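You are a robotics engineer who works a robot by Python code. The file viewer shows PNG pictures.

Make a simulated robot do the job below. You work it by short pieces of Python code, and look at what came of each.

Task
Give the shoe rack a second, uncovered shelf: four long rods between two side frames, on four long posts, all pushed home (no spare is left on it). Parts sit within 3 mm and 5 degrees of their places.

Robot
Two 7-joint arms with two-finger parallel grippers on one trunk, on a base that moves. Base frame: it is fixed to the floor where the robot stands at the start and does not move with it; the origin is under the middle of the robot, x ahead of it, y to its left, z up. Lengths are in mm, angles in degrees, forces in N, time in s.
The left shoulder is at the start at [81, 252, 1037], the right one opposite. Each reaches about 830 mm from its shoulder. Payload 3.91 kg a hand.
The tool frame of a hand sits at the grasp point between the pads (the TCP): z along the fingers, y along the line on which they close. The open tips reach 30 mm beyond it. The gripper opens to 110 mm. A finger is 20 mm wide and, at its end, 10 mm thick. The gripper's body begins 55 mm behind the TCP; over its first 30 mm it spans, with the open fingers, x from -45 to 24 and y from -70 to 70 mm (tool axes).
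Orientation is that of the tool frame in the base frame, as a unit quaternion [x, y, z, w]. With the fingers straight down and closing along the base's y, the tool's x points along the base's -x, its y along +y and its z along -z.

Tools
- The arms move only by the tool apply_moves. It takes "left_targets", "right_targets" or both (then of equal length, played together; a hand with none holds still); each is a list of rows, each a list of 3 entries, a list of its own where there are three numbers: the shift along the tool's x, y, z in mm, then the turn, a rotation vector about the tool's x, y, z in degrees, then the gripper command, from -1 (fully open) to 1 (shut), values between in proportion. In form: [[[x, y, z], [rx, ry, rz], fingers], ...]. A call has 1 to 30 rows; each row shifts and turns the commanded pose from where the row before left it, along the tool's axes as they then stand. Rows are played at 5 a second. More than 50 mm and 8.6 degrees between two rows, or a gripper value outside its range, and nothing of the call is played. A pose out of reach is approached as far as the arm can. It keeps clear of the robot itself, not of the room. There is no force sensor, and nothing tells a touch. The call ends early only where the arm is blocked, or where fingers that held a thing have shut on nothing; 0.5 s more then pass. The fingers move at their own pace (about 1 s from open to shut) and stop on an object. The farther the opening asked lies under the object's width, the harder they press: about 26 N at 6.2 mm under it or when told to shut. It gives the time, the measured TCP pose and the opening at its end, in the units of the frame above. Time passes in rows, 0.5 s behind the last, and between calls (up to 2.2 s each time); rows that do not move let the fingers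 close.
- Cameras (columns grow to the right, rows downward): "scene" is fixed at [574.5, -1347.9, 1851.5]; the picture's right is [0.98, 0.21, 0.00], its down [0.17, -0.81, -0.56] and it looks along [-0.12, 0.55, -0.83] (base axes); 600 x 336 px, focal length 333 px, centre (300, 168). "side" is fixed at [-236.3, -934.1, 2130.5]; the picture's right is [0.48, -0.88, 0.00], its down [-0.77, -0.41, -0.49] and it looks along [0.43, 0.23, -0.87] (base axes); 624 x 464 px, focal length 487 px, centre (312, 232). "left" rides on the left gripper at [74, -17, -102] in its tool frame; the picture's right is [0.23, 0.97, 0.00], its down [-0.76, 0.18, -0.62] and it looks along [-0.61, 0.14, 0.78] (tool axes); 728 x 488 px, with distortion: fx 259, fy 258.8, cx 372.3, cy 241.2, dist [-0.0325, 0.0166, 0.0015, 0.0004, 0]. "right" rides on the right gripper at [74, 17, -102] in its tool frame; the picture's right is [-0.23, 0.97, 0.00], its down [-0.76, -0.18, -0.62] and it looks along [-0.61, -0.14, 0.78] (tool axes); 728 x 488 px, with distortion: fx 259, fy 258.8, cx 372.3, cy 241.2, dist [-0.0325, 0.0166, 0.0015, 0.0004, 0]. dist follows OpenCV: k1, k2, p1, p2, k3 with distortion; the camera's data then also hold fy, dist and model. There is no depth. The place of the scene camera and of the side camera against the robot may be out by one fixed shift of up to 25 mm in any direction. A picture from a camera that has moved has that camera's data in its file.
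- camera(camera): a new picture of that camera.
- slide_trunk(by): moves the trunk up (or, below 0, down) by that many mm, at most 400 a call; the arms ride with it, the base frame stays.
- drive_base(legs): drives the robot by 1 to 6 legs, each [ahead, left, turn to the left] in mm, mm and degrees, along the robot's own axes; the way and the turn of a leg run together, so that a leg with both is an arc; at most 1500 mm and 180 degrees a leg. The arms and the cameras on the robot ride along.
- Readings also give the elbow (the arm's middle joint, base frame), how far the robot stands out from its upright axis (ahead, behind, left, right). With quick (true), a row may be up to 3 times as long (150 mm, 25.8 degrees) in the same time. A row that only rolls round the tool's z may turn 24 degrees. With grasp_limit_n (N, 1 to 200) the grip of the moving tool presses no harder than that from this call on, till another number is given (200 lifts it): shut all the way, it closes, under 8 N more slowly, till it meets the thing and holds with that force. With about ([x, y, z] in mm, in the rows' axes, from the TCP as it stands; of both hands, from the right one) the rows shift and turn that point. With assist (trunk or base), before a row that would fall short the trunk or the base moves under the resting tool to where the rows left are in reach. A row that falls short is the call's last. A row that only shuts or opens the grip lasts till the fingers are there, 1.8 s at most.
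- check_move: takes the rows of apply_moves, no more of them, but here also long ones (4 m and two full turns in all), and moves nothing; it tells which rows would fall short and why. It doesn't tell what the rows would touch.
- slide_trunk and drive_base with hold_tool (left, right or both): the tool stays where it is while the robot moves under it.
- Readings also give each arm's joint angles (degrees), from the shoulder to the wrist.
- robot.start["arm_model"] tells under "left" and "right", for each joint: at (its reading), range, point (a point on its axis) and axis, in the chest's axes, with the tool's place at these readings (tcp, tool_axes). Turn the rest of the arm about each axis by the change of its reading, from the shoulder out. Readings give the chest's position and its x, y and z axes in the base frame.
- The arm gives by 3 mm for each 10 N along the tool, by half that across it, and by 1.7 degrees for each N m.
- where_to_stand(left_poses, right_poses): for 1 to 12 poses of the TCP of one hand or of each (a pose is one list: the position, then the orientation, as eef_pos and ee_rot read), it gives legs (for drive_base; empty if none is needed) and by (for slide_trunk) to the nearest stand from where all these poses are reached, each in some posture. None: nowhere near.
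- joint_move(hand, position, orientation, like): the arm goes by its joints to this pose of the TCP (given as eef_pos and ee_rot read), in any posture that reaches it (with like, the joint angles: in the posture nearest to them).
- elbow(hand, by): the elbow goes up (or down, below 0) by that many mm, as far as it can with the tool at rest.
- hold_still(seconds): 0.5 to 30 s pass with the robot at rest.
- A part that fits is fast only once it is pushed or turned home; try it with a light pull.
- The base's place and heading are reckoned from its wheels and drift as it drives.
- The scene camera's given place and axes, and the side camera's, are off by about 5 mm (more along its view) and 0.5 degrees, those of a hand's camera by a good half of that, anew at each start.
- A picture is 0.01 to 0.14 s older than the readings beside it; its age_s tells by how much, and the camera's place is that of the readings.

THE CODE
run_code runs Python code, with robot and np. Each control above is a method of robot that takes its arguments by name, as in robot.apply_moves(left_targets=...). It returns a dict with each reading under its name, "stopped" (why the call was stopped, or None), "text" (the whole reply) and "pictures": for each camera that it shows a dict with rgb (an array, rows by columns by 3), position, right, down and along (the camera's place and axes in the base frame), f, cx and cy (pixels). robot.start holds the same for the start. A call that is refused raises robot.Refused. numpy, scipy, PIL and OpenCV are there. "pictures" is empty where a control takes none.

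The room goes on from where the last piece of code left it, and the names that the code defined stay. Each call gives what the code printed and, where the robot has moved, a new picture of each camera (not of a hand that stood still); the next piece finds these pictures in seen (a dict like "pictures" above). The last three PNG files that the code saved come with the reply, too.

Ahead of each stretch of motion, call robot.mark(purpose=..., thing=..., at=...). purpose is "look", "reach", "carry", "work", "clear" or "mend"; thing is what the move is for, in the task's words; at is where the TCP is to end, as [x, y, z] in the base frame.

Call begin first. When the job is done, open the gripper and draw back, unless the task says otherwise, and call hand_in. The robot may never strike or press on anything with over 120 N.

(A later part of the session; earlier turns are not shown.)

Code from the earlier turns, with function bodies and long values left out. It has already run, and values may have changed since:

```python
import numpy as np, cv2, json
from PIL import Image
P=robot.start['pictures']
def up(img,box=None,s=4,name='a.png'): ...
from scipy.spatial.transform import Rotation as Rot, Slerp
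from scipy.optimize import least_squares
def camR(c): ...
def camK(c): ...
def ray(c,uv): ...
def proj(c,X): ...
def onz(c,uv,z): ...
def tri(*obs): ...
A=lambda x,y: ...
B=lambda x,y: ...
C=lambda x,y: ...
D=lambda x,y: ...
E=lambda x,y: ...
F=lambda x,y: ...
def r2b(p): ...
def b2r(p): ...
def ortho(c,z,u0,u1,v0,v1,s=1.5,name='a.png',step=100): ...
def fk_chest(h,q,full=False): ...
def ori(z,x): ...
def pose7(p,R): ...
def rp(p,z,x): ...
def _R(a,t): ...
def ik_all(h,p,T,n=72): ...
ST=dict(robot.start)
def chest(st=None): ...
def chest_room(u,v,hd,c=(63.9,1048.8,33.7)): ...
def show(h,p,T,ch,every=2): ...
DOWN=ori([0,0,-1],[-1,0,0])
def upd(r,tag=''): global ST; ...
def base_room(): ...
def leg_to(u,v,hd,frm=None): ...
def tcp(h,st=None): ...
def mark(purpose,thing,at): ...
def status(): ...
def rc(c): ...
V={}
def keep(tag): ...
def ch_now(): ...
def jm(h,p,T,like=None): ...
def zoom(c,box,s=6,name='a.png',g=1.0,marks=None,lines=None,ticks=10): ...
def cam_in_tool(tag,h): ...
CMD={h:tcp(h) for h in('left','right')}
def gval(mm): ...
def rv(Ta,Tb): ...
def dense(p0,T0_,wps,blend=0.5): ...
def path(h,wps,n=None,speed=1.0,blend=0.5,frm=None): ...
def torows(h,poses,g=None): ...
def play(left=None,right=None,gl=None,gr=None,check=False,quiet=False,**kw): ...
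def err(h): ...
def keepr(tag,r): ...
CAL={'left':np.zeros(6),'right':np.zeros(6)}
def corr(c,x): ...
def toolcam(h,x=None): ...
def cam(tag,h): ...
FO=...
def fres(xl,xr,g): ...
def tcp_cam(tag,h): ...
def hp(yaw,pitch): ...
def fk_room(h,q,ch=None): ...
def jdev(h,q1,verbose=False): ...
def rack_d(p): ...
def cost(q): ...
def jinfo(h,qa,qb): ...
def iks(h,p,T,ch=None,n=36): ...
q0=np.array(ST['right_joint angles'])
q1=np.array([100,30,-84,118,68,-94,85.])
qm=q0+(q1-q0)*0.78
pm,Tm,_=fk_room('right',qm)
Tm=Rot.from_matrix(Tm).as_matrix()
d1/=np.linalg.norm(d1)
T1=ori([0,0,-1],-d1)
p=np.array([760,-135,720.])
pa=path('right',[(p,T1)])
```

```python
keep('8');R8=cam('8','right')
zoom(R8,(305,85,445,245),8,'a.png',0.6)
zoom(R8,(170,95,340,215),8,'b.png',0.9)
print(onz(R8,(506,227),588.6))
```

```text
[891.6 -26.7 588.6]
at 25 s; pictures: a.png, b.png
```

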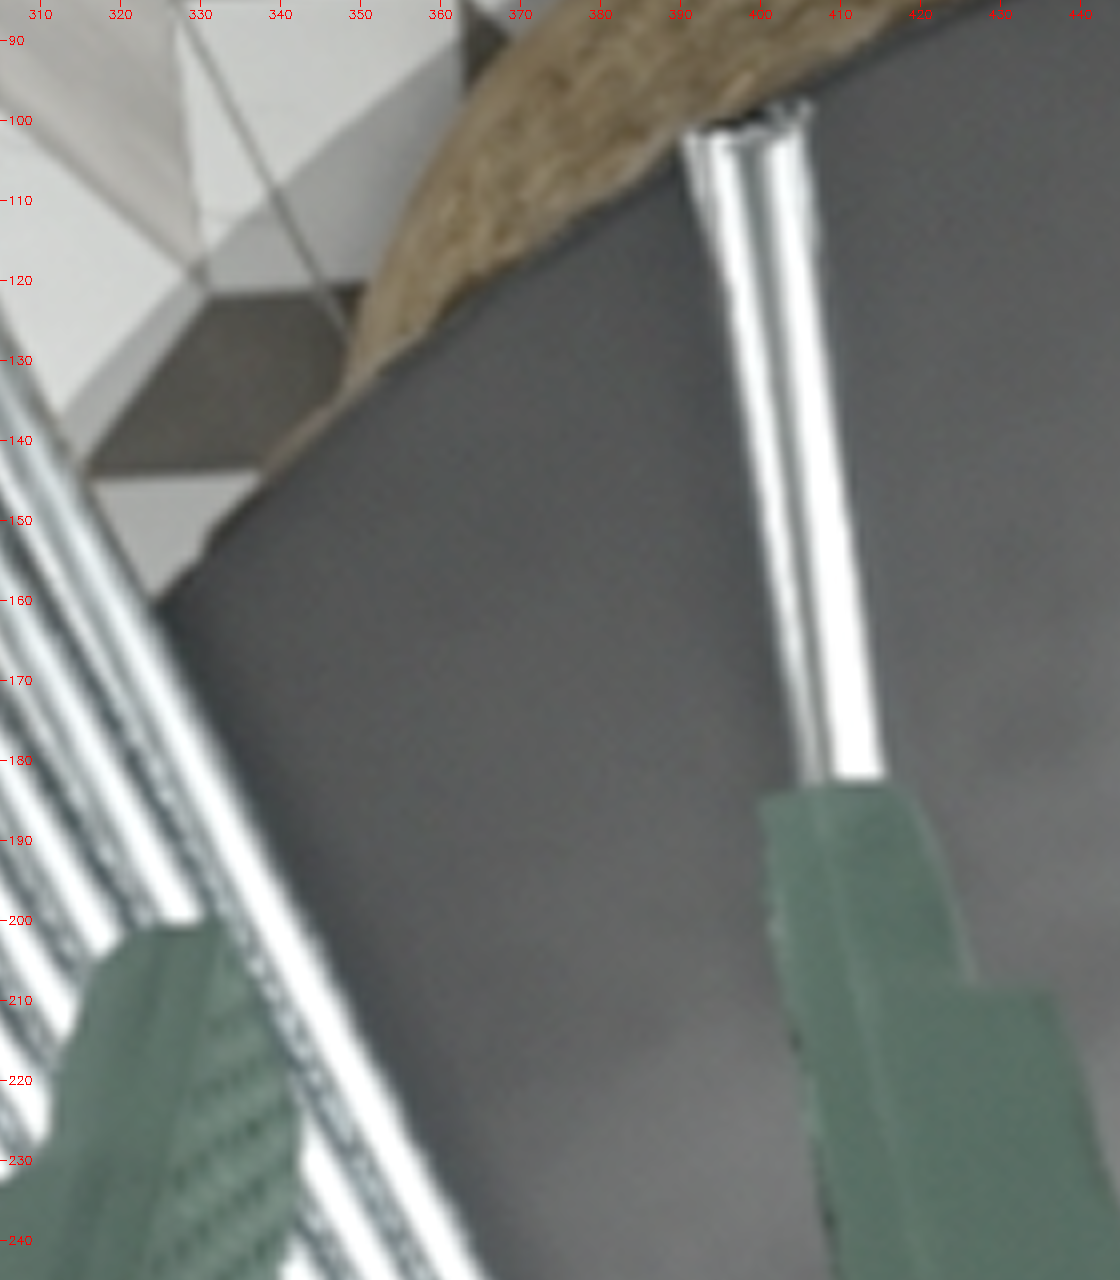

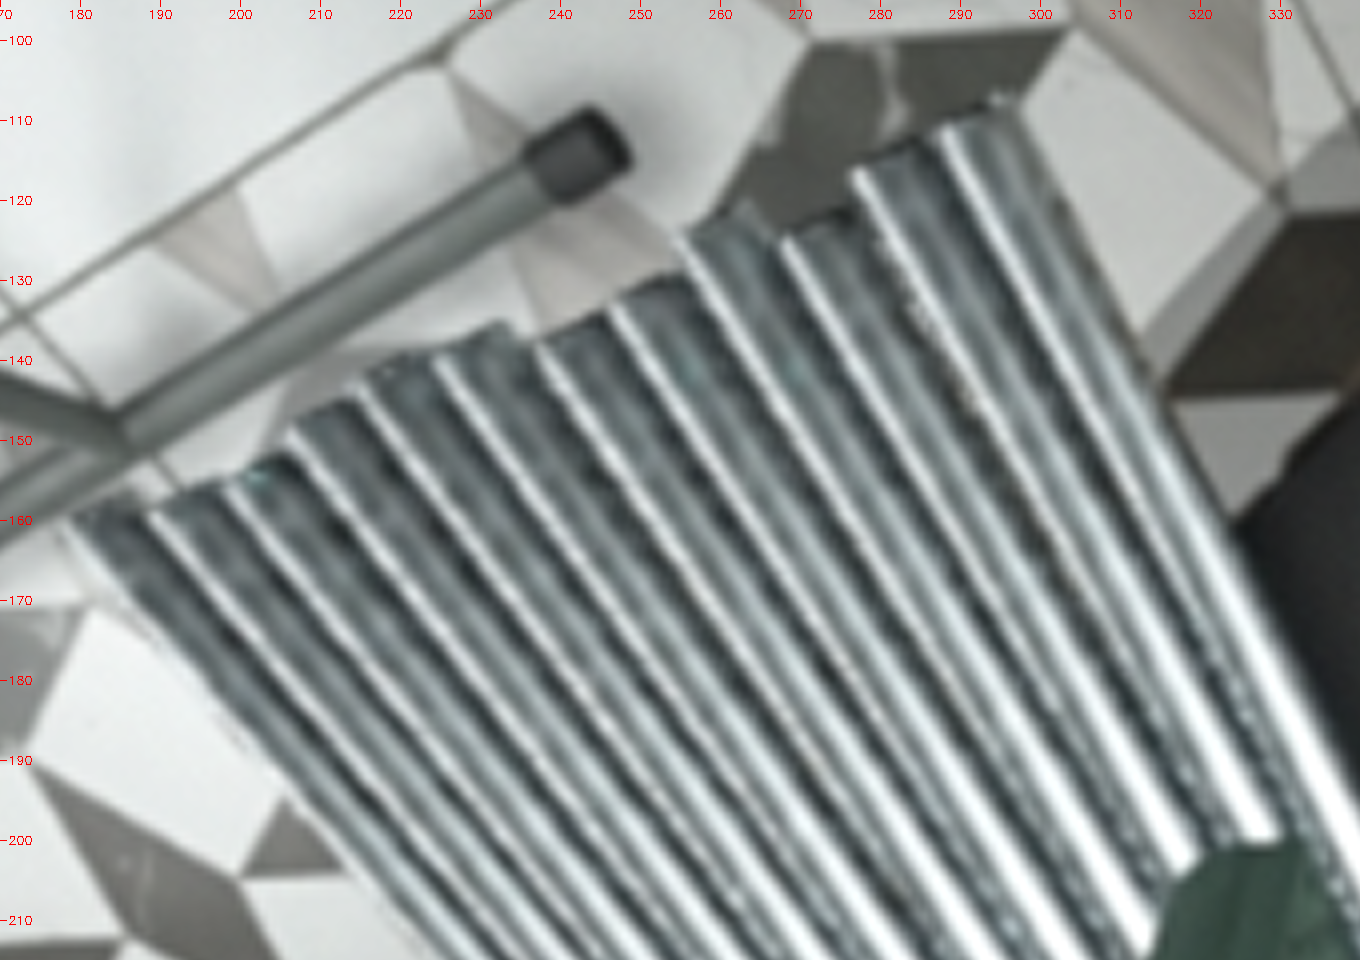

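```python
FO['right']+=[(1,-1,36,(333,200)),(-1,-1,36,(343.2,228)),(1,1,36,(399.7,184.3))]
s=least_squares(lambda x:fres(x[:6],x[6:12],x[12:]),np.zeros(15));print(np.round(s.x,2).tolist(),s.cost)
CAL['left'],CAL['right']=s.x[:6],s.x[6:12];R8=cam('8','right')
e1=onz(R8,(182.5,158.5),585);e2=onz(R8,(292,108.5),585);print(e1,e2,(e2-e1)[1]/11)
a=onz(R8,(398.6,99.7),586);b=onz(R8,(410,182),586);d1=(b-a)/np.linalg.norm(b-a);print(a,d1.tolist(),onz(R8,(390.2,101.7),586)-onz(R8,(406.8,97.7),586))
T1=ori([0,0,-1],-d1);p=a+d1*65;p[2]=610.5
mark('reach','long post',p)
r=play(right=path('right',[(p+[0,0,35],T1),(p,T1)],speed=0.6))
c=corr(rc(robot.camera(camera='right')['pictures']['right']),CAL['right'])
zoom(c,(300,55,440,235),6,'a.png',0.55,lines=[proj(c,[a+s*6*T1[:,1],a+s*6*T1[:,1]+d1*150]) for s in(1,-1)])
```

```text
[2.09, 0.38, 3.37, 0.02, 0.04, 0.03, 1.66, -3.78, 2.07, 0.09, -0.15, 0.11, 0.94, -0.26, -0.1] 15.40232435708985
[ 707.4 -303.9  585. ] [ 707.1 -185.3  585. ] 10.781976655235853
[ 731.6 -101.   586. ] [0.989457151856551, -0.14482591149349633, 0.0] [ -1.9 -13.4   0. ]
right t 26.7 at [ 795.7 -110.4  609.6] err [-0.2  0.  -0.9] rot [-0.13, 0.1, 0.25] gap 36.4 q [ 78.  29. -76. 104.  49. -90.  77.] elb [ 663. -389.  822.]
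at 27 s; pictures: scene, right, side, a.png
```

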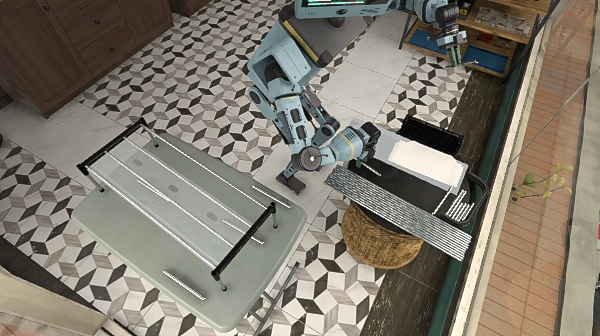

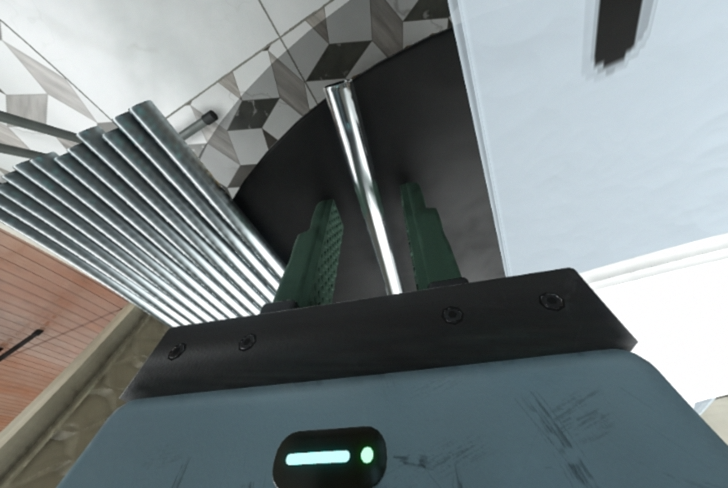

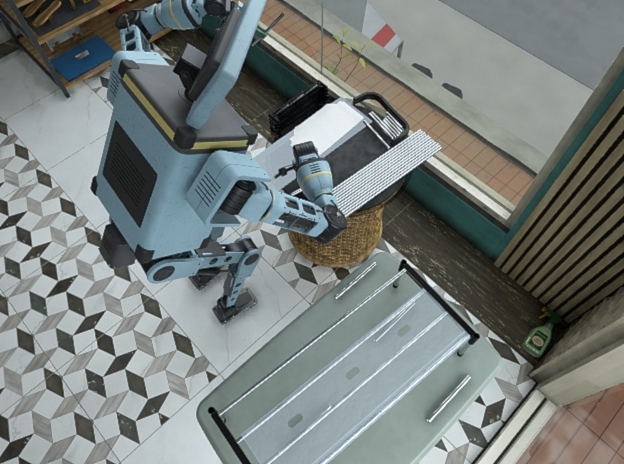

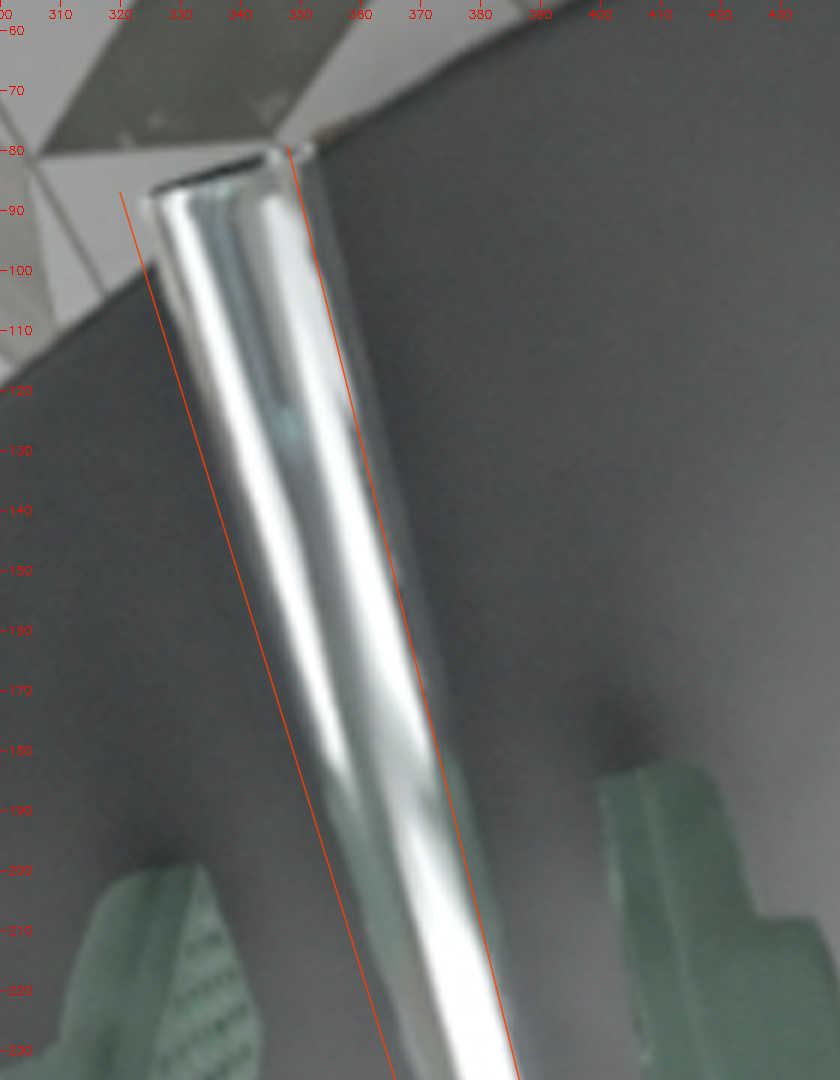

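```python
keep('9')
r=play(right=[CMD['right']],gr=[1])
def snap(tag,*hs):
    V[tag]={h:rc(robot.camera(camera=h)['pictures'][h]) for h in (hs or('left','right'))};V[tag]['st']=dict(ST);V[tag]['cmd']=dict(CMD)
snap('10')
assert 9<ST['right_finger_gap']<14
p=CMD['right'][0];pc=np.array([930,-335,950.])
mark('carry','long post',pc)
pa=path('right',[(p+[10,-5,130],T1),(pc,hp(30,45))])
if 'every row' in play(right=pa,check=True):
    r=play(right=pa)
    snap('11')
    mark('carry','long posts',pc+[0,0,170])
    r=upd(robot.slide_trunk(by=170));print(r['text']);status()
```

```text
right t 27.5 at [ 795.7 -110.5  609.6] err [-0.3 -0.1 -0.9] rot [-0.13, 0.1, -0.22] gap 11.1 q [ 78.  29. -76. 104.  49. -90.  78.] elb [ 663. -389.  822.]
every row is in reach
right t 30.3 at [ 931.1 -335.1  948.9] err [ 1.1 -0.1 -1.1] rot [-0.09, -0.18, -0.11] gap 11.1 q [ 91.  71. -43. 115.  81. -64.   9.] elb [ 565. -558.  984.]
clock: 33.0
left_eef_pos: [994.5, -66.9, 1118.5]
left_ee_rot: [0.416, 0.824, -0.171, 0.344]
left_finger_gap: 11.3
left_joint angles: [68.9, 60.7, -32.1, 106.3, 74.3, -71.2, 4.2]
left_elbow: [742.5, 260.4, 1124.5]
right_eef_pos: [719.5, -678.3, 1119.0]
right_ee_rot: [-0.052, 0.923, 0.022, 0.382]
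right_finger_gap: 11.1
right_joint angles: [69.4, 58.6, -31.7, 105.6, 74.6, -72.7, 2.6]
right_elbow: [312.4, -710.9, 1116.7]
trunk travel left (down, up): [-468.0, 46.0]
robot x, y, heading: [345.4, -146.6, -24.6]
stands out: [593.0, 280.0, 614.0, 607.0]
chest position: [365.2, -153.3, 1218.0]
chest axes: [[0.867, -0.3964, -0.302], [0.4158, 0.9094, 0.0], [0.2747, -0.1256, 0.9533]]
t 33.0 base [375.2   3.3  -1.1] trunk [-468.0, 46.0] out [593.0, 280.0, 614.0, 607.0]
left [ 938.7  335.2 1118.5] z [0.616, -0.352, -0.705] x [-0.609, 0.355, -0.709] gap 11.3 q [ 69.  61. -32. 106.  74. -71.   4.] elb [ 577.  535. 1124.]
right [ 930.3 -335.1 1119. ] z [0.612, 0.354, -0.707] x [-0.613, -0.353, -0.707] gap 11.1 q [ 69.  59. -32. 106.  75. -73.   3.] elb [ 570. -527. 1117.]
at 33 s; pictures: scene, right, left, side
```

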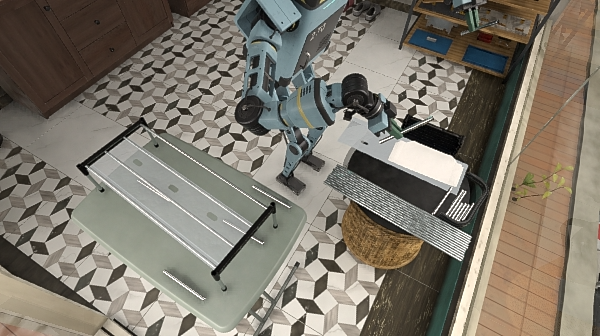

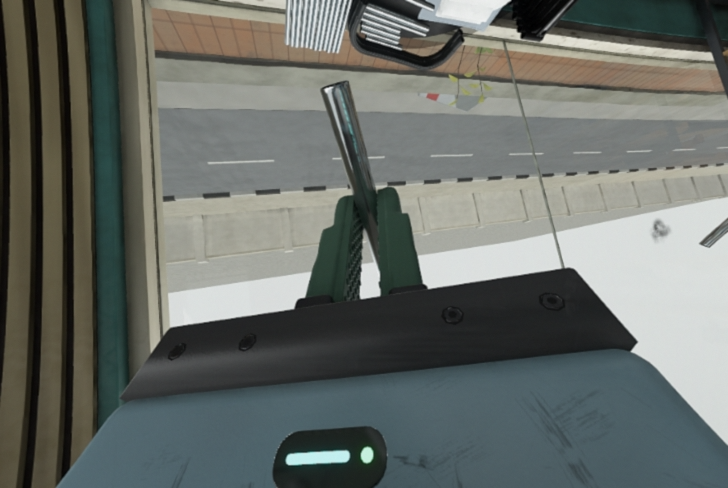

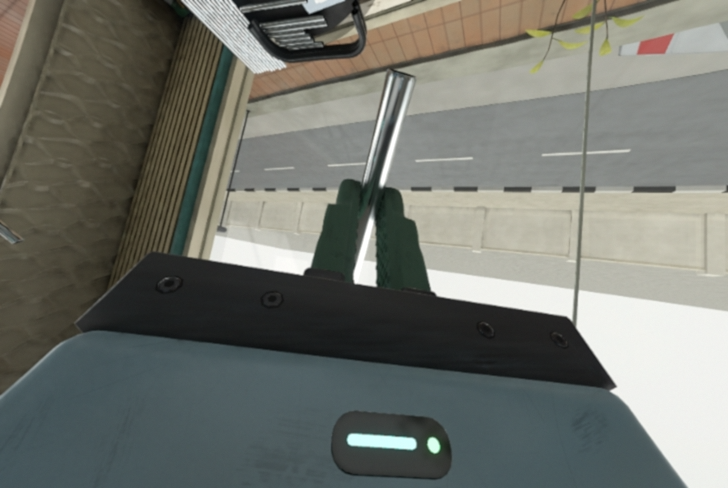

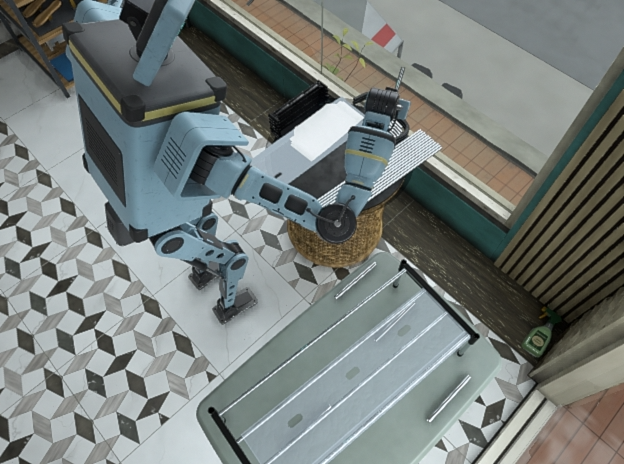

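```python
keep('12')
CH_HI=(21,1218,17.6)
ch=chest_room(270,-190,-90,CH_HI)
show('right',[75,-898,985],hp(-45,0),ch);show('left',[109,-634,985],hp(-135,0),ch)
ch=chest_room(450,-330,-90,CH_HI)
show('left',[620,-980,797],ori([0,0,-1],[1,0,0]),ch);show('left',[729,-897,985],hp(-135,0),ch);show('left',[735,-651,985],hp(-180,0),ch);show('left',[650,-565,797],ori([0,0,-1],[1,0,0]),ch);show('right',[605,-570,797],ori([0,0,-1],[-1,0,0]),ch)
```

```text
right [75, -898, 985] n 53
    -20 [ 58.  -3.  22.  60.  70. -62. -82.] elbow [  24. -467.  976.]
    -20 [  58.   -3.   22.   60. -110.   62.   98.] elbow [  24. -467.  976.]
    0 [ 56.   6.   4.  60.  86. -52. -80.] elbow [ -21. -458.  970.]
    0 [ 56.   6.   4.  60. -94.  52. 100.] elbow [ -21. -458.  970.]
    20 [ 57.  16. -13.  60. 104. -42. -81.] elbow [ -66. -455.  980.]
    20 [ 57.  16. -13.  60. -76.  42.  99.] elbow [ -66. -455.  980.]
    40 [ 60.  25. -32.  60. 127. -33. -88.] elbow [-106. -459. 1003.]
    40 [ 60.  25. -32.  60. -53.  33.  92.] elbow [-106. -459. 1003.]
    60 [  68.   32.  -54.   60.  158.  -26. -105.] elbow [-136. -469. 1036.]
    60 [ 68.  32. -54.  60. -22.  26.  75.] elbow [-136. -469. 1036.]
    80 [  78.   36.  -77.   60. -163.  -26. -128.] elbow [-152. -484. 1077.]
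    80 [ 78.  36. -77.  60.  17.  26.  52.] elbow [-152. -484. 1077.]
    100 [  90.   36. -101.   60. -130.  -32. -146.] elbow [-153. -502. 1120.]
    100 [  90.   36. -101.   60.   50.   32.   34.] elbow [-153. -502. 1120.]
    120 [ 101.   32. -125.   60. -107.  -41. -154.] elbow [-138. -521. 1159.]
    120 [ 101.   32. -125.   60.   73.   41.   26.] elbow [-138. -521. 1159.]
left [109, -634, 985] n 32
    0 [ 19. -15. -38. 102.  14. -24. -24.] elbow [ 416. -260.  896.]
    20 [ 29.  -5. -50. 102. -11. -24.  16.] elbow [ 473. -316.  892.]
    40 [ 42.   4. -63. 102. -29. -30.  50.] elbow [ 518. -378.  912.]
    40 [  42.    4.  -63.  102.  151.   30. -130.] elbow [ 518. -378.  912.]
    60 [ 56.   9. -78. 102. -37. -39.  74.] elbow [ 545. -441.  954.]
    60 [  56.    9.  -78.  102.  143.   39. -106.] elbow [ 545. -441.  954.]
    80 [ 71.  10. -94. 102. -39. -49.  92.] elbow [ 551. -496. 1011.]
    80 [ 71.  10. -94. 102. 141.  49. -88.] elbow [ 551. -496. 1011.]
    100 [  86.    7. -109.  102.  -36.  -59.  108.] elbow [ 535. -536. 1078.]
    100 [  86.    7. -109.  102.  144.   59.  -72.] elbow [ 535. -536. 1078.]
    120 [  99.    0. -123.  102.  -31.  -68.  123.] elbow [ 500. -557. 1146.]
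    120 [  99.    0. -123.  102.  149.   68.  -57.] elbow [ 500. -557. 1146.]
left [620, -980, 797] n 0
left [729, -897, 985] n 42
    -20 [ 38.  -2.  31.  94.  73. -79. -70.] elbow [ 706. -509.  908.]
    -20 [  38.   -2.   31.   94. -107.   79.  110.] elbow [ 706. -509.  908.]
    0 [ 32.  11.  17.  94.  86. -64. -67.] elbow [ 774. -479.  904.]
    0 [ 32.  11.  17.  94. -94.  64. 113.] elbow [ 774. -479.  904.]
    20 [ 29.  25.   3.  94.  99. -49. -68.] elbow [ 843. -461.  923.]
    20 [ 29.  25.   3.  94. -81.  49. 112.] elbow [ 843. -461.  923.]
    40 [ 31.  39. -12.  94. 118. -34. -75.] elbow [ 906. -458.  962.]
    40 [ 31.  39. -12.  94. -62.  34. 105.] elbow [ 906. -458.  962.]
    60 [ 38.  52. -31.  94. 150. -23. -96.] elbow [ 954. -470. 1016.]
    60 [ 38.  52. -31.  94. -30.  23.  84.] elbow [ 954. -470. 1016.]
    80 [  56.   62.  -61.   94. -160.  -22. -136.] elbow [ 983. -494. 1080.]
    80 [ 56.  62. -61.  94.  20.  22.  44.] elbow [ 983. -494. 1080.]
    100 [  87.   64. -102.   94. -123.  -32. -162.] elbow [ 988. -530. 1144.]
    100 [  87.   64. -102.   94.   57.   32.   18.] elbow [ 988. -530. 1144.]
    120 [ 111.   57. -138.   94. -103.  -46. -172.] elbow [ 969. -571. 1203.]
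    120 [ 111.   57. -138.   94.   77.   46.    8.] elbow [ 969. -571. 1203.]
left [735, -651, 985] n 29
    20 [  10.   25.   22.  108.  121. -101.  -71.] elbow [ 854. -359.  914.]
    20 [ 10.  25.  22. 108. -59. 101. 109.] elbow [ 854. -359.  914.]
    40 [  5.  40.  12. 108. 131. -87. -81.] elbow [ 921. -343.  961.]
    40 [  5.  40.  12. 108. -49.  87.  99.] elbow [ 921. -343.  961.]
    60 [  2.  56.   1. 108. 144. -76. -94.] elbow [ 977. -349. 1023.]
    60 [  2.  56.   1. 108. -36.  76.  86.] elbow [ 977. -349. 1023.]
    80 [   7.   71.  -15.  108.  160.  -68. -109.] elbow [1014. -376. 1093.]
    80 [  7.  71. -15. 108. -20.  68.  71.] elbow [1014. -376. 1093.]
    100 [ 59.  83. -79. 108.  -2.  65.  53.] elbow [1029. -421. 1162.]
    120 [ -52.  107.   20.  108. -163.  -67. -146.] elbow [1018. -478. 1223.]
    120 [-52. 107.  20. 108.  17.  67.  34.] elbow [1018. -478. 1223.]
left [650, -565, 797] n 26
    -20 [  -6.  -17.   -3.  135.  -18. -110. -101.] elbow [ 604. -270.  908.]
    -20 [ -6. -17.  -3. 135. 162. 110.  79.] elbow [ 604. -270.  908.]
    0 [  -4.    1.  -12.  135.   -4. -114.  -80.] elbow [ 700. -276.  891.]
    20 [   1.   18.  -22.  135.   11. -113.  -60.] elbow [ 793. -307.  897.]
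    40 [  11.   34.  -35.  135.   23. -107.  -41.] elbow [ 872. -360.  924.]
    40 [  11.   34.  -35.  135. -157.  107.  139.] elbow [ 872. -360.  924.]
    60 [ 27.  46. -55. 135.  33. -98. -23.] elbow [ 926. -428.  970.]
    60 [  27.   46.  -55.  135. -147.   98.  157.] elbow [ 926. -428.  970.]
    80 [ 53.  53. -84. 135.  40. -86.  -8.] elbow [ 949. -502. 1029.]
    80 [  53.   53.  -84.  135. -140.   86.  172.] elbow [ 949. -502. 1029.]
    100 [  81.   50. -115.  135.   44.  -74.    6.] elbow [ 939. -575. 1095.]
    120 [ 101.   39. -138.  135.   44.  -60.   21.] elbow [ 896. -637. 1158.]
    120 [ 101.   39. -138.  135. -136.   60. -159.] elbow [ 896. -637. 1158.]
right [605, -570, 797] n 19
    20 [  30.  -19.  -64.   87.    3. -109.  -24.] elbow [ 331. -449.  915.]
    40 [  43.  -14.  -75.   87.   22. -106.   -9.] elbow [ 308. -512.  930.]
    40 [  43.  -14.  -75.   87. -158.  106.  171.] elbow [ 308. -512.  930.]
    60 [ 56. -12. -87.  87.  39. -99.   4.] elbow [ 297. -570.  963.]
    80 [ 70. -13. -99.  87.  53. -89.  13.] elbow [ 301. -618. 1013.]
    80 [  70.  -13.  -99.   87. -127.   89. -167.] elbow [ 301. -618. 1013.]
    100 [  83.  -16. -111.   87.   66.  -76.   21.] elbow [ 319. -649. 1072.]
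    100 [  83.  -16. -111.   87. -114.   76. -159.] elbow [ 319. -649. 1072.]
    120 [  95.  -22. -122.   87.   79.  -63.   25.] elbow [ 348. -658. 1133.]
    120 [  95.  -22. -122.   87. -101.   63. -155.] elbow [ 348. -658. 1133.]
at 33 s; pictures: none, as the robot has not moved
```

```python
def resync(tag):
    snap(tag)
    for h in('left','right'): CMD[h]=tcp_cam(tag,h)
mark('carry','long posts',[-60,-750,1119])
r=upd(robot.drive_base(legs=[leg_to(270,-190,-90)]));status();resync('13')
```

```text
t 37.4 base [ 268.7 -185.9  -92. ] trunk [-468.0, 46.0] out [593.0, 280.0, 614.0, 608.0]
left [ 588.7 -759.5 1120. ] z [-0.365, -0.608, -0.706] x [0.368, 0.602, -0.709] gap 11.3 q [ 69.  61. -32. 106.  74. -71.   4.] elb [ 800. -402. 1121.]
right [ -81.1 -736.8 1120.1] z [0.341, -0.62, -0.707] x [-0.341, 0.619, -0.708] gap 11.1 q [ 70.  59. -32. 106.  75. -73.   3.] elb [-265. -369. 1116.]
at 37 s; pictures: scene, right, left, side
```

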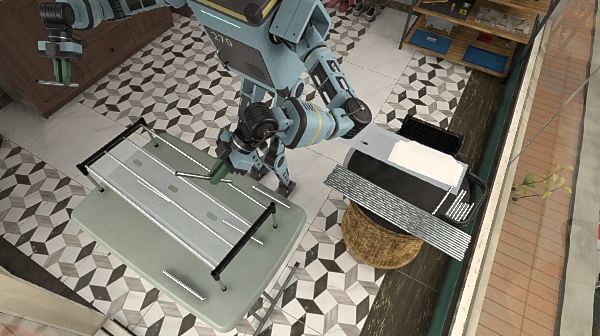

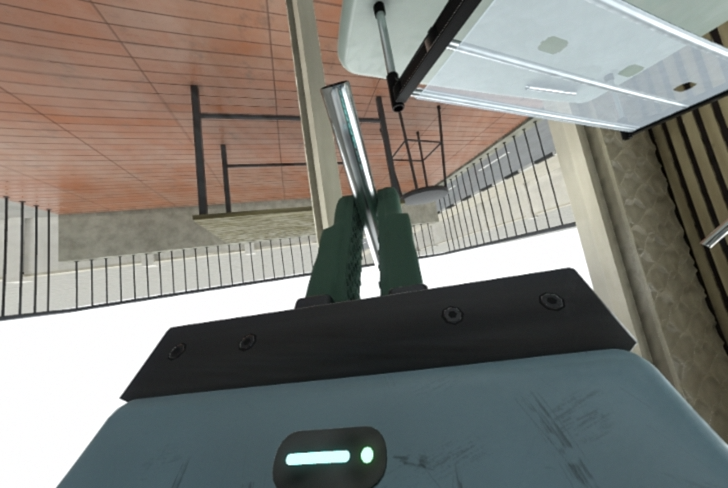

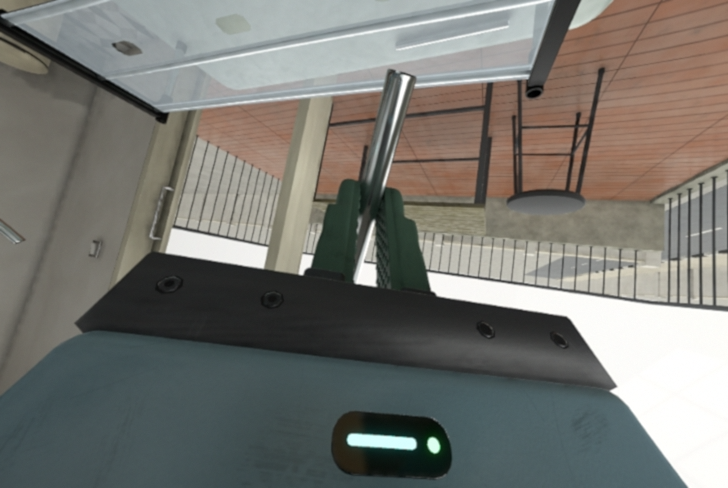

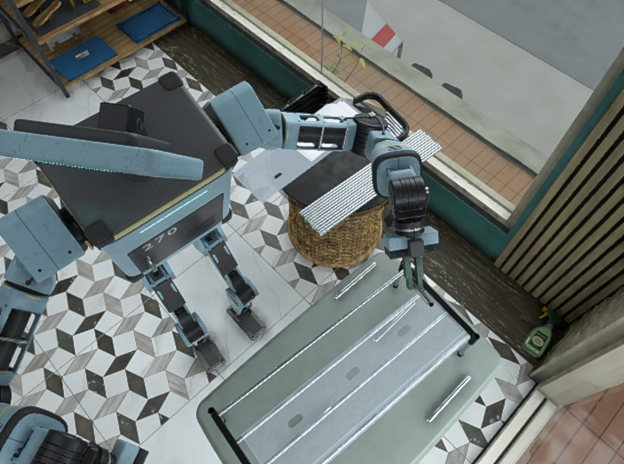

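```python
def sil(c,a,d,r,s0,s1,n=12):
    a=np.array(a,float);d=np.array(d,float);d=d/np.linalg.norm(d)
    w=c['position']-a;w=w-d*(w@d);D_=np.linalg.norm(w);w/=D_;t=np.cross(d,w);ca=r/D_;sa=np.sqrt(1-ca*ca)
    return [proj(c,a+np.linspace(s0,s1,n)[:,None]*d+r*(ca*w+s*sa*t)) for s in(1,-1)]
def circ(c,a,d,r,n=33):
    d=np.array(d,float);d/=np.linalg.norm(d);e=np.cross(d,[.3,.5,.81]);e/=np.linalg.norm(e);f=np.cross(d,e);t=np.linspace(0,2*np.pi,n)[:,None]
    return proj(c,np.array(a)+r*(np.cos(t)*e+np.sin(t)*f))
def gradim(tags,h):
    G=0
    for t in tags:
        im=np.sqrt(V[t][h]['rgb']/255.);gx=cv2.Sobel(im,cv2.CV_64F,1,0);gy=cv2.Sobel(im,cv2.CV_64F,0,1);G=G+np.sqrt(np.sqrt((gx**2+gy**2).sum(2)))
    G=G/len(tags);return np.repeat(np.clip(G*200,0,255).astype(np.uint8)[...,None],3,2)
HELD={'left':(np.array([64.6,0,24.4]),np.array([1.,0,0])),'right':(np.array([65,0,24.]),np.array([1.,0,0]))}
ims=[]
for h,tags,box in(('left',['6','7','11','12','13'],(345,55,435,195)),('right',['10','11','12','13'],(305,65,395,205))):
    c=toolcam(h);a,d=HELD[h];ims.append(zoom(gradim(tags,h),box,8,None,lines=sil(c,a,d,6,-60,0)+[circ(c,a,d,6)]))
Image.fromarray(np.hstack(ims)).save('a.png')
L,R_=cam('13','left'),cam('13','right')
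Image.fromarray(np.vstack([np.hstack([zoom(L,(145,100,185,130),14,None,.5),zoom(R_,(380,90,420,120),14,None,.5)]),np.hstack([zoom(L,(515,78,555,108),14,None,.5),zoom(R_,(606,118,646,148),14,None,.5)])])).save('b.png')
```

```text
at 37 s; pictures: a.png, b.png
```

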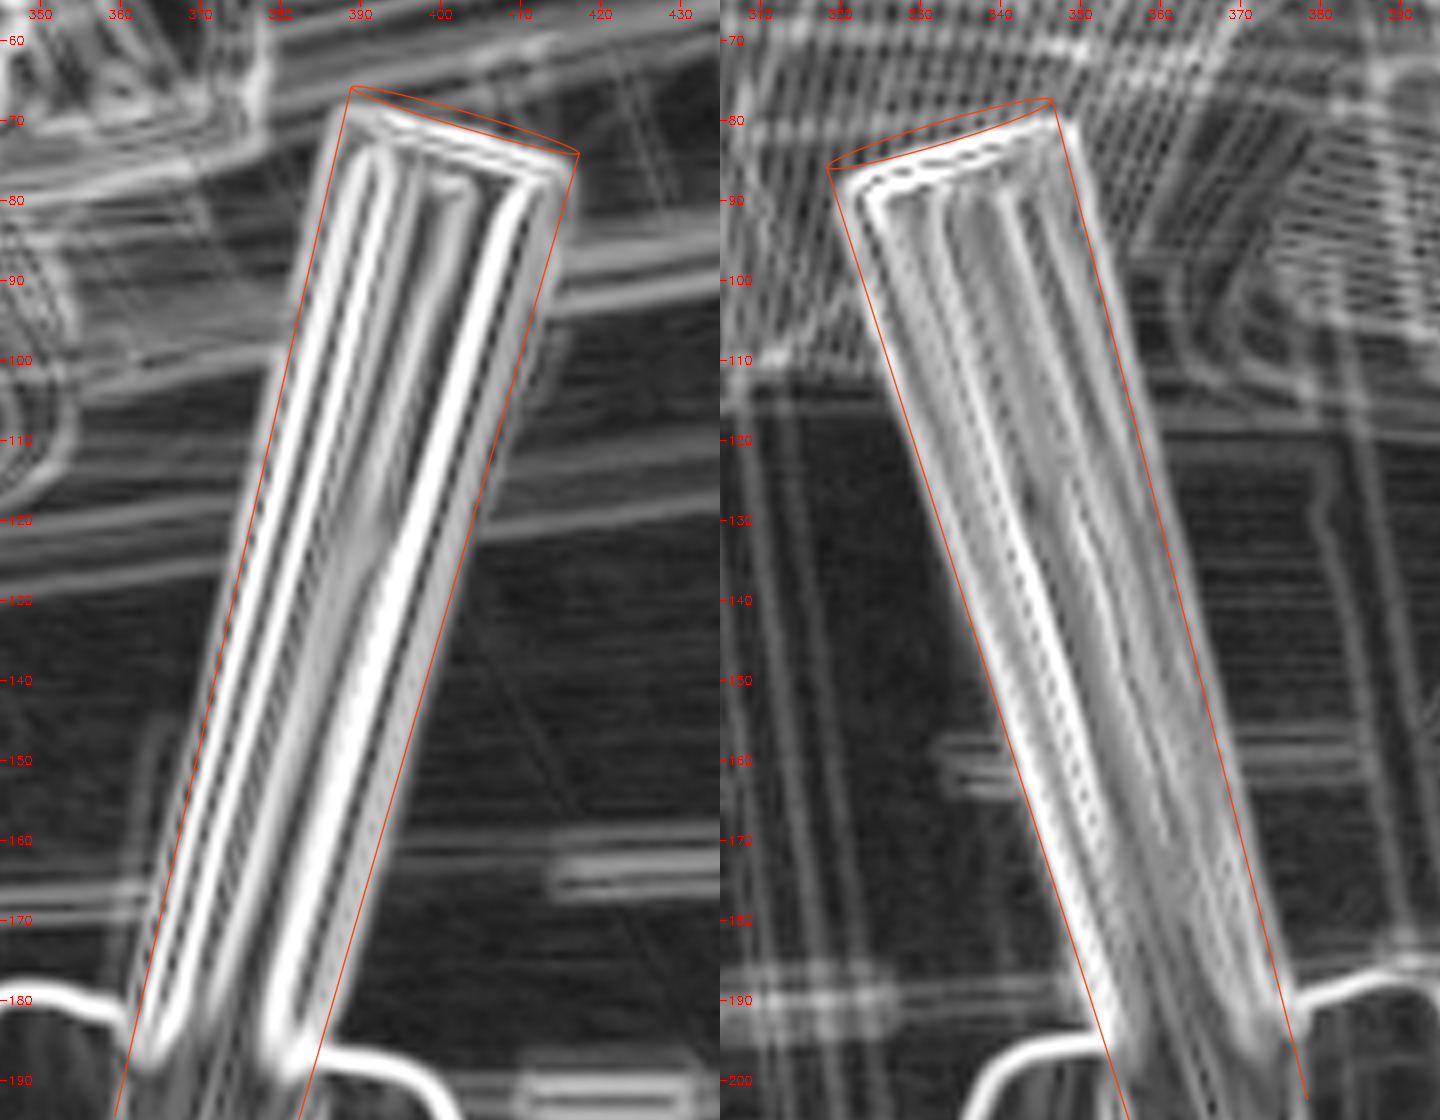

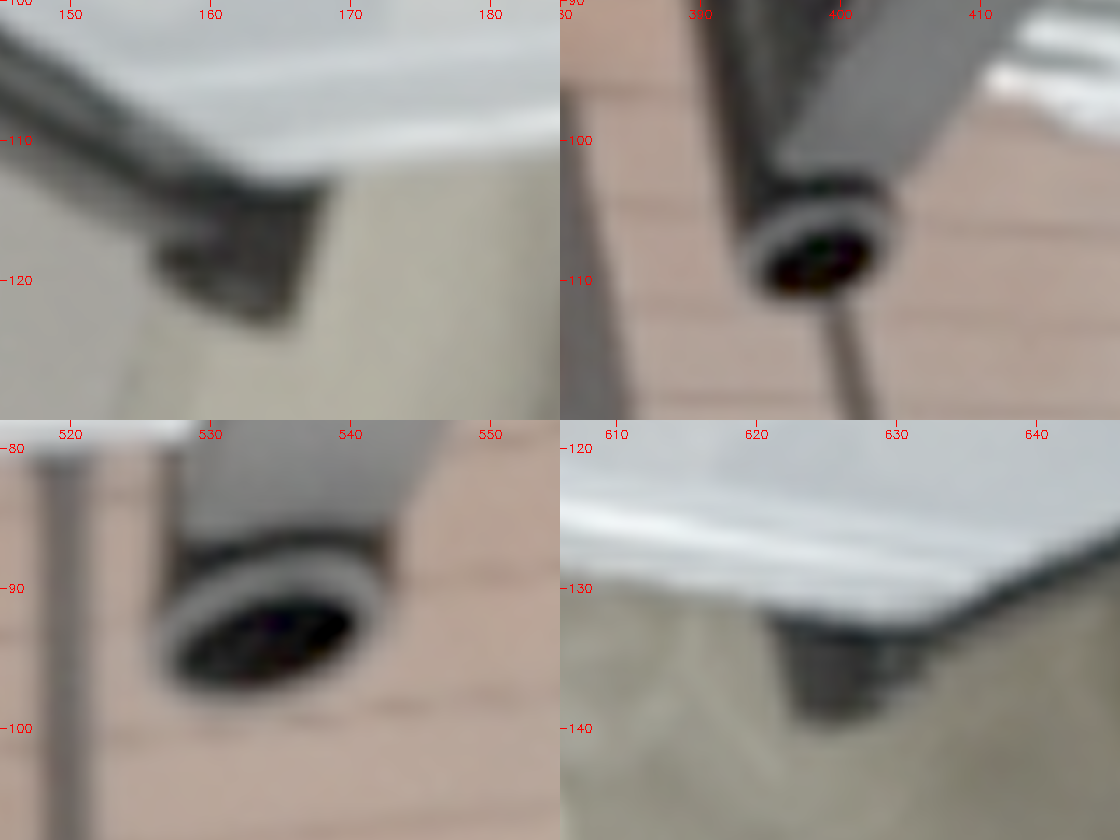

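```python
SW,e=tri((L,(160.8,120.8)),(R_,(398.3,108)));print(SW,e)
SE,e=tri((L,(534.3,92.8)),(R_,(627,138)));print(SE,e,np.linalg.norm(SE-SW))
ax=(SE-SW);ax[2]=0;ax/=np.linalg.norm(ax);ay=np.cross([0,0,1],ax);NW=SW+263.5*ay;print(NW)
Tr=hp(-45,32);pr=SW-hp(-45,0)[:,2]*40+[0,0,112]
Tl=hp(-135,32);pl=NW-hp(-135,0)[:,2]*45+[0,0,112]
pa,pb=path('left',[(pl,Tl)]),path('right',[(pr,Tr)],n=10)
mark('carry','long posts',pr)
if 'every row' in play(left=pa,right=pb,check=True): play(left=pa,right=pb)
snap('14')
```

```text
[  54.9 -905.1  915.9] [0.7, 0.7]
[ 679.5 -940.9  916.5] [0.4, 0.4] 625.6691745378972
[  69.9 -642.   915.9]
every row is in reach
left t 40.5 at [  99.5 -614.5 1028.3] err [-2.3 -4.3  0.4] rot [0.02, 0.31, 0.01] gap 11.3 q [ 65.   2. -68. 111.  12. -76.  42.] elb [ 495. -491.  998.]
right t 40.5 at [  24.8 -876.7 1030. ] err [-1.8  0.1  2.1] rot [-0.08, 0.25, -0.03] gap 11.1 q [ 73.  31. -36.  69.  79. -56. -35.] elb [-145. -470. 1065.]
at 40 s; pictures: scene, right, left, side
```

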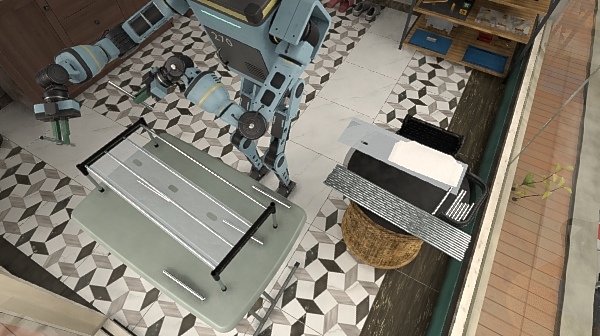

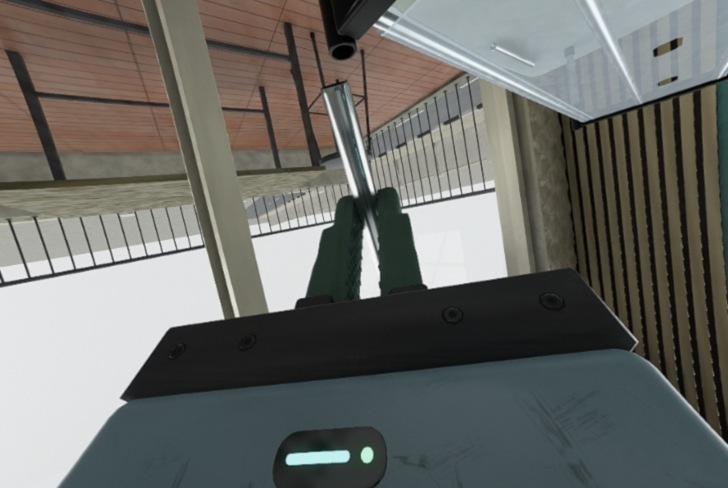

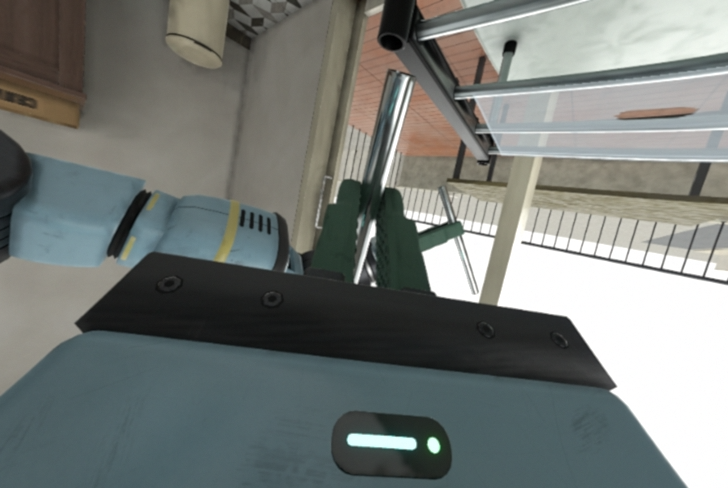

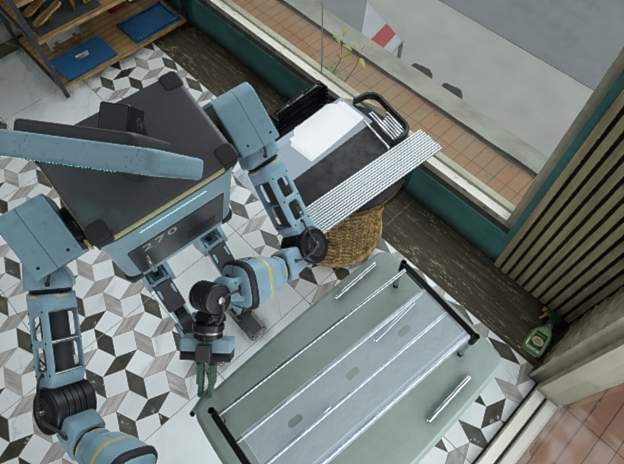

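```python
r=robot.camera(camera='left');print(r['text'])
snap('14b')
for h in('left','right'): print(tcp_cam('14',h)[0],tcp_cam('14b',h)[0],tcp(h)[0],CMD[h][0],fk_room(h,ST[h+'_joint angles'])[0])
L4_,R4_=cam('14b','left'),cam('14b','right')
up3=[0,0,1.]
def sockl(c,S): return [circ(c,S,up3,8.5),circ(c,S,up3,6.3)]+sil(c,S,up3,8.5,-58,0)
Image.fromarray(np.hstack([zoom(L4_,(365,5,425,85),12,None,.5,lines=sockl(L4_,NW)),zoom(R4_,(312,15,372,95),12,None,.5,lines=sockl(R4_,SW))])).save('a.png')
def heldw(tag,h):
    p,T=tcp_cam(tag,h);return p+T@HELD[h][0],T@HELD[h][1]
a,d=heldw('14b','right')
zoom(L4_,(420,140,520,305),8,'b.png',.7,lines=sockl(L4_,SW)+sil(L4_,a,d,6,-172,0))
```

```text
taken
[ 100.9 -612.9 1029.4] [ 100.9 -612.9 1029.4] [  99.5 -614.5 1028.3] [ 101.7 -610.2 1027.9] [ 100.5 -614.6 1027.7]
[  25.6 -876.8 1030.5] [  25.6 -876.8 1030.5] [  24.8 -876.7 1030. ] [  26.6 -876.8 1027.9] [  26.1 -876.9 1029.8]
at 40 s; pictures: a.png, b.png
```

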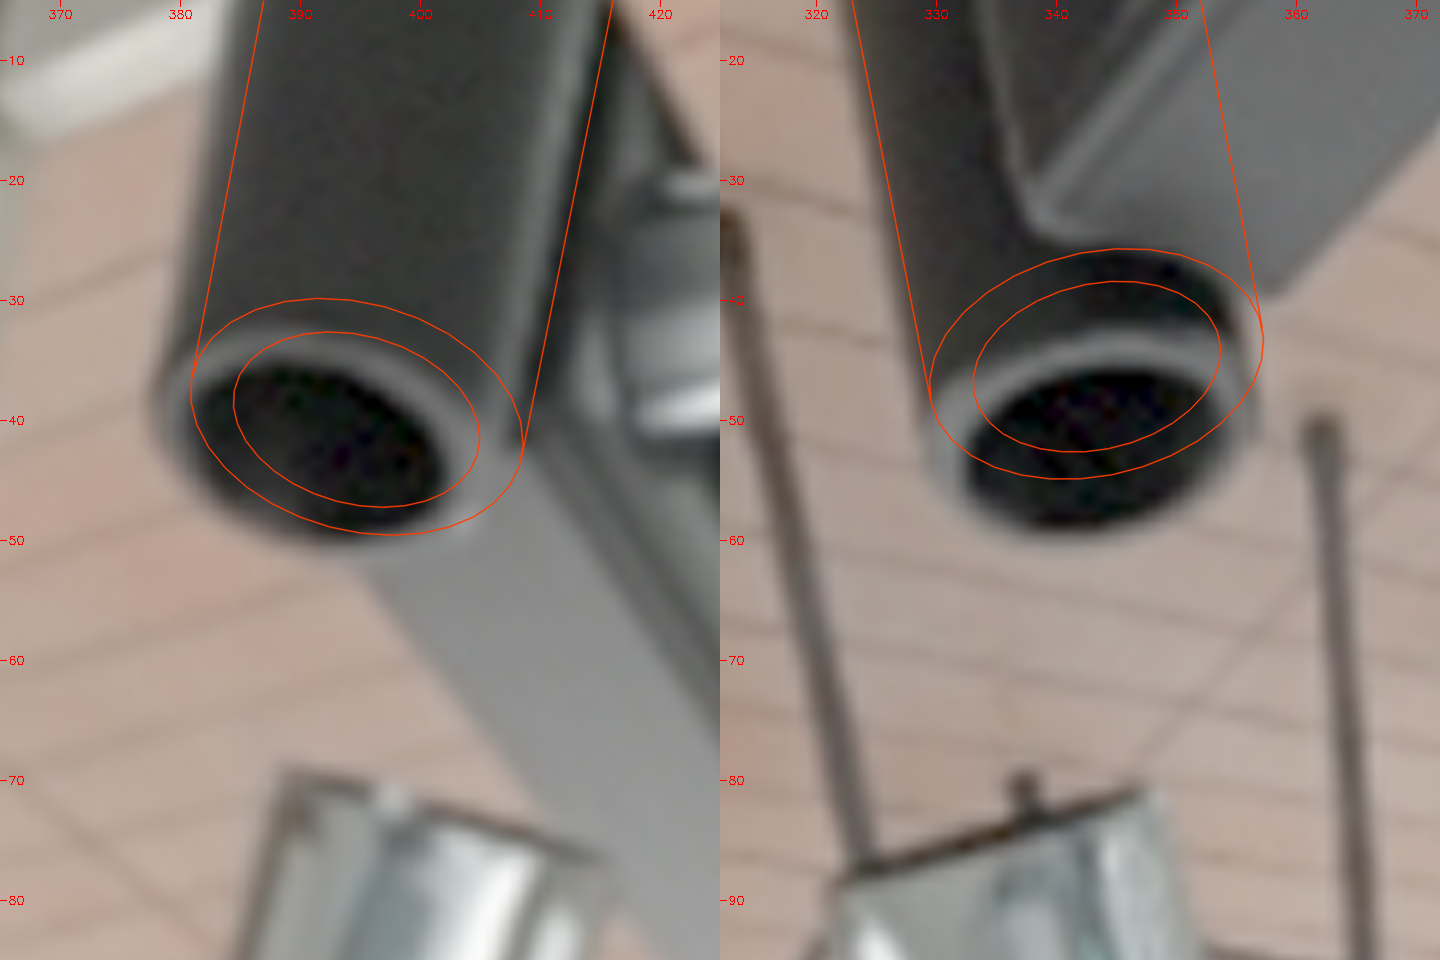

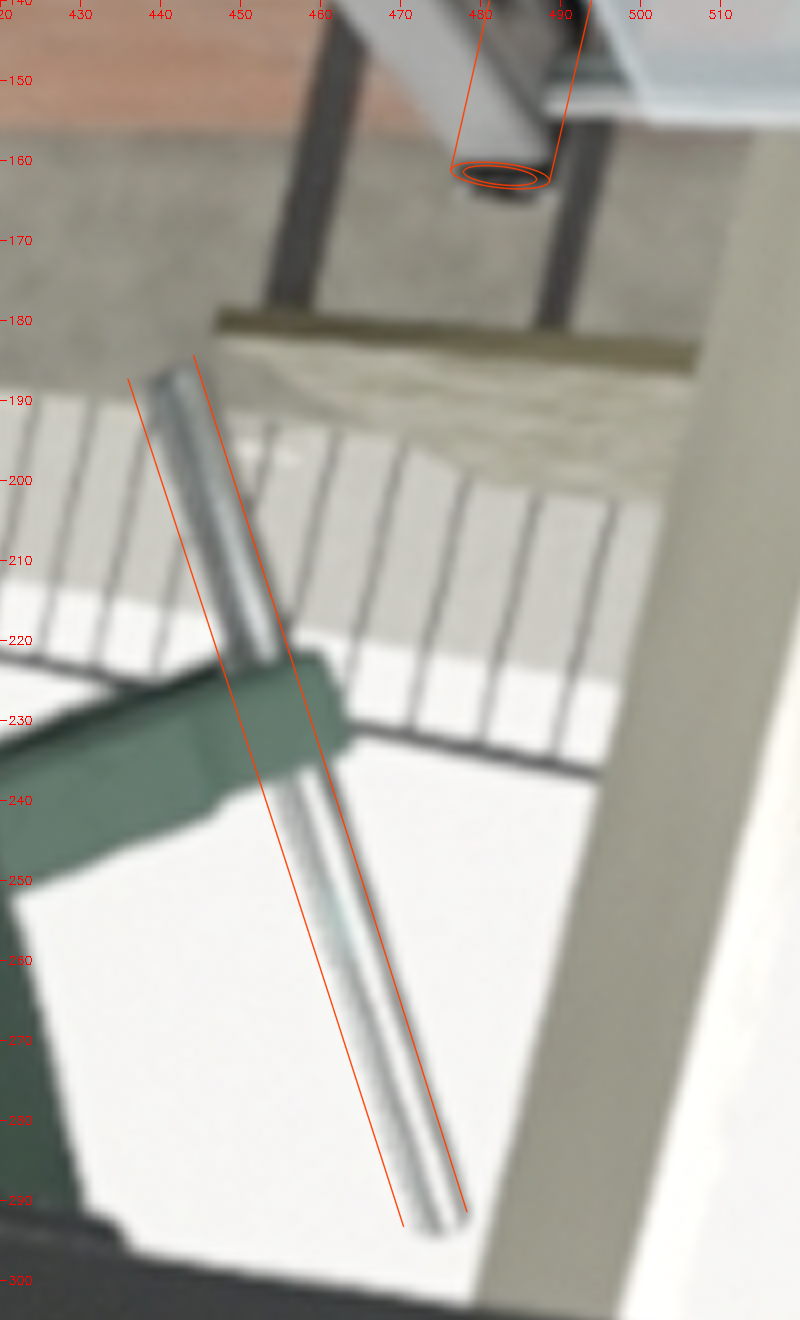

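```python
import time
MASK={}
m=np.full((488,728),255,np.uint8);cv2.fillPoly(m,[np.array([(0,390),(55,325),(55,290),(100,235),(140,235),(580,305),(625,385),(728,460),(728,488),(0,488)])],0);MASK['left']=m
m=np.full((488,728),255,np.uint8);cv2.fillPoly(m,[np.array([(45,488),(110,395),(160,315),(600,250),(660,325),(650,350),(728,410),(728,488)])],0);MASK['right']=m
def vmask(tag,h):
    m=MASK[h].copy();c=toolcam(h);g=V[tag]['st'][h+'_finger_gap']/2
    for s in(1,-1):
        pts_=proj(c,[[x,s*y,z] for x in(-14,14) for y in(g-3,g+22) for z in(-55,33)]);cv2.fillConvexPoly(m,cv2.convexHull(pts_.astype(np.int32)),0)
    if g<8:
        pts_=proj(c,[[x,y,24] for x in(-80,72) for y in(-9,9)]);cv2.fillConvexPoly(m,cv2.convexHull(pts_.astype(np.int32)),0)
    return m
sift=cv2.SIFT_create(3000,contrastThreshold=0.02);FE={}
def nrays(h,uv):
    c=P[h];n=cv2.undistortPointsIter(np.array(uv,float).reshape(-1,1,2),camK(c),np.array(c['dist']),None,None,(3,30,1e-9)).reshape(-1,2);n=np.c_[n,np.ones(len(n))];return n/np.linalg.norm(n,axis=1)[:,None]
def feats(k):
    if k not in FE:
        g=cv2.cvtColor((255*(V[k[0]][k[1]]['rgb']/255.)**.7).astype(np.uint8),cv2.COLOR_RGB2GRAY)
        kp,de=sift.detectAndCompute(g,vmask(*k));FE[k]=(nrays(k[1],np.array([p.pt for p in kp])+0.25),de,np.array([p.size for p in kp]))
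    return FE[k]
def epi(ca,cb,na,nb):
    a=na@camR(ca);b=nb@camR(cb);t=cb['position']-ca['position'];t=t/np.linalg.norm(t)
    ta=np.cross(t,a);tb=np.cross(t,b)
    return 259*(ta*b).sum(1)/np.sqrt((ta**2).sum(1)+(tb**2).sum(1))
MA={}
def match(ka,kb):
    if (ka,kb) in MA: return MA[ka,kb]
    A_,B_=feats(ka),feats(kb);ms=cv2.BFMatcher().knnMatch(A_[1],B_[1],k=2)
    ij=np.array([(m.queryIdx,m.trainIdx) for m,n in ms if m.distance<.72*n.distance]).reshape(-1,2).astype(int)
    na,nb=A_[0][ij[:,0]],B_[0][ij[:,1]];ca,cb=cam(*ka),cam(*kb)
    ok=(np.abs(epi(ca,cb,na,nb))<4)&(A_[2][ij[:,0]]<10)
    MA[ka,kb]=(na[ok],nb[ok]);return MA[ka,kb]
GROUPS=[[('0','left'),('0','right')],[(t,'left') for t in'12346']+[('1','right')],[('7','left'),('7','right'),('8','right'),('9','right'),('11','right'),('12','left'),('12','right')],[('13','left'),('13','right'),('14b','left'),('14b','right')]]
t0=time.time();PAIRS=[]
for G in GROUPS:
    for i,a in enumerate(G):
        for b in G[i+1:]:
            n=len(match(a,b)[0])
            if n>=12: PAIRS.append((a,b));e=epi(cam(*a),cam(*b),*match(a,b));print(a,b,n,round(np.median(e),2),round(np.std(e),2))
print(time.time()-t0)
```

```text
('0', 'left') ('0', 'right') 57 0.69 1.17
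('1', 'left') ('2', 'left') 84 -0.33 0.38
('1', 'left') ('1', 'right') 31 0.26 0.46
('2', 'left') ('3', 'left') 19 0.1 1.72
('7', 'left') ('12', 'left') 67 0.28 0.93
('7', 'right') ('8', 'right') 34 0.12 0.74
('7', 'right') ('9', 'right') 15 -0.07 0.75
('8', 'right') ('9', 'right') 75 0.15 0.81
('11', 'right') ('12', 'right') 52 0.11 0.94
('13', 'left') ('13', 'right') 19 0.83 1.0
('13', 'right') ('14b', 'right') 27 0.2 1.49
('14b', 'left') ('14b', 'right') 12 0.27 1.22
1.981804370880127
at 40 s; pictures: none, as the robot has not moved
```

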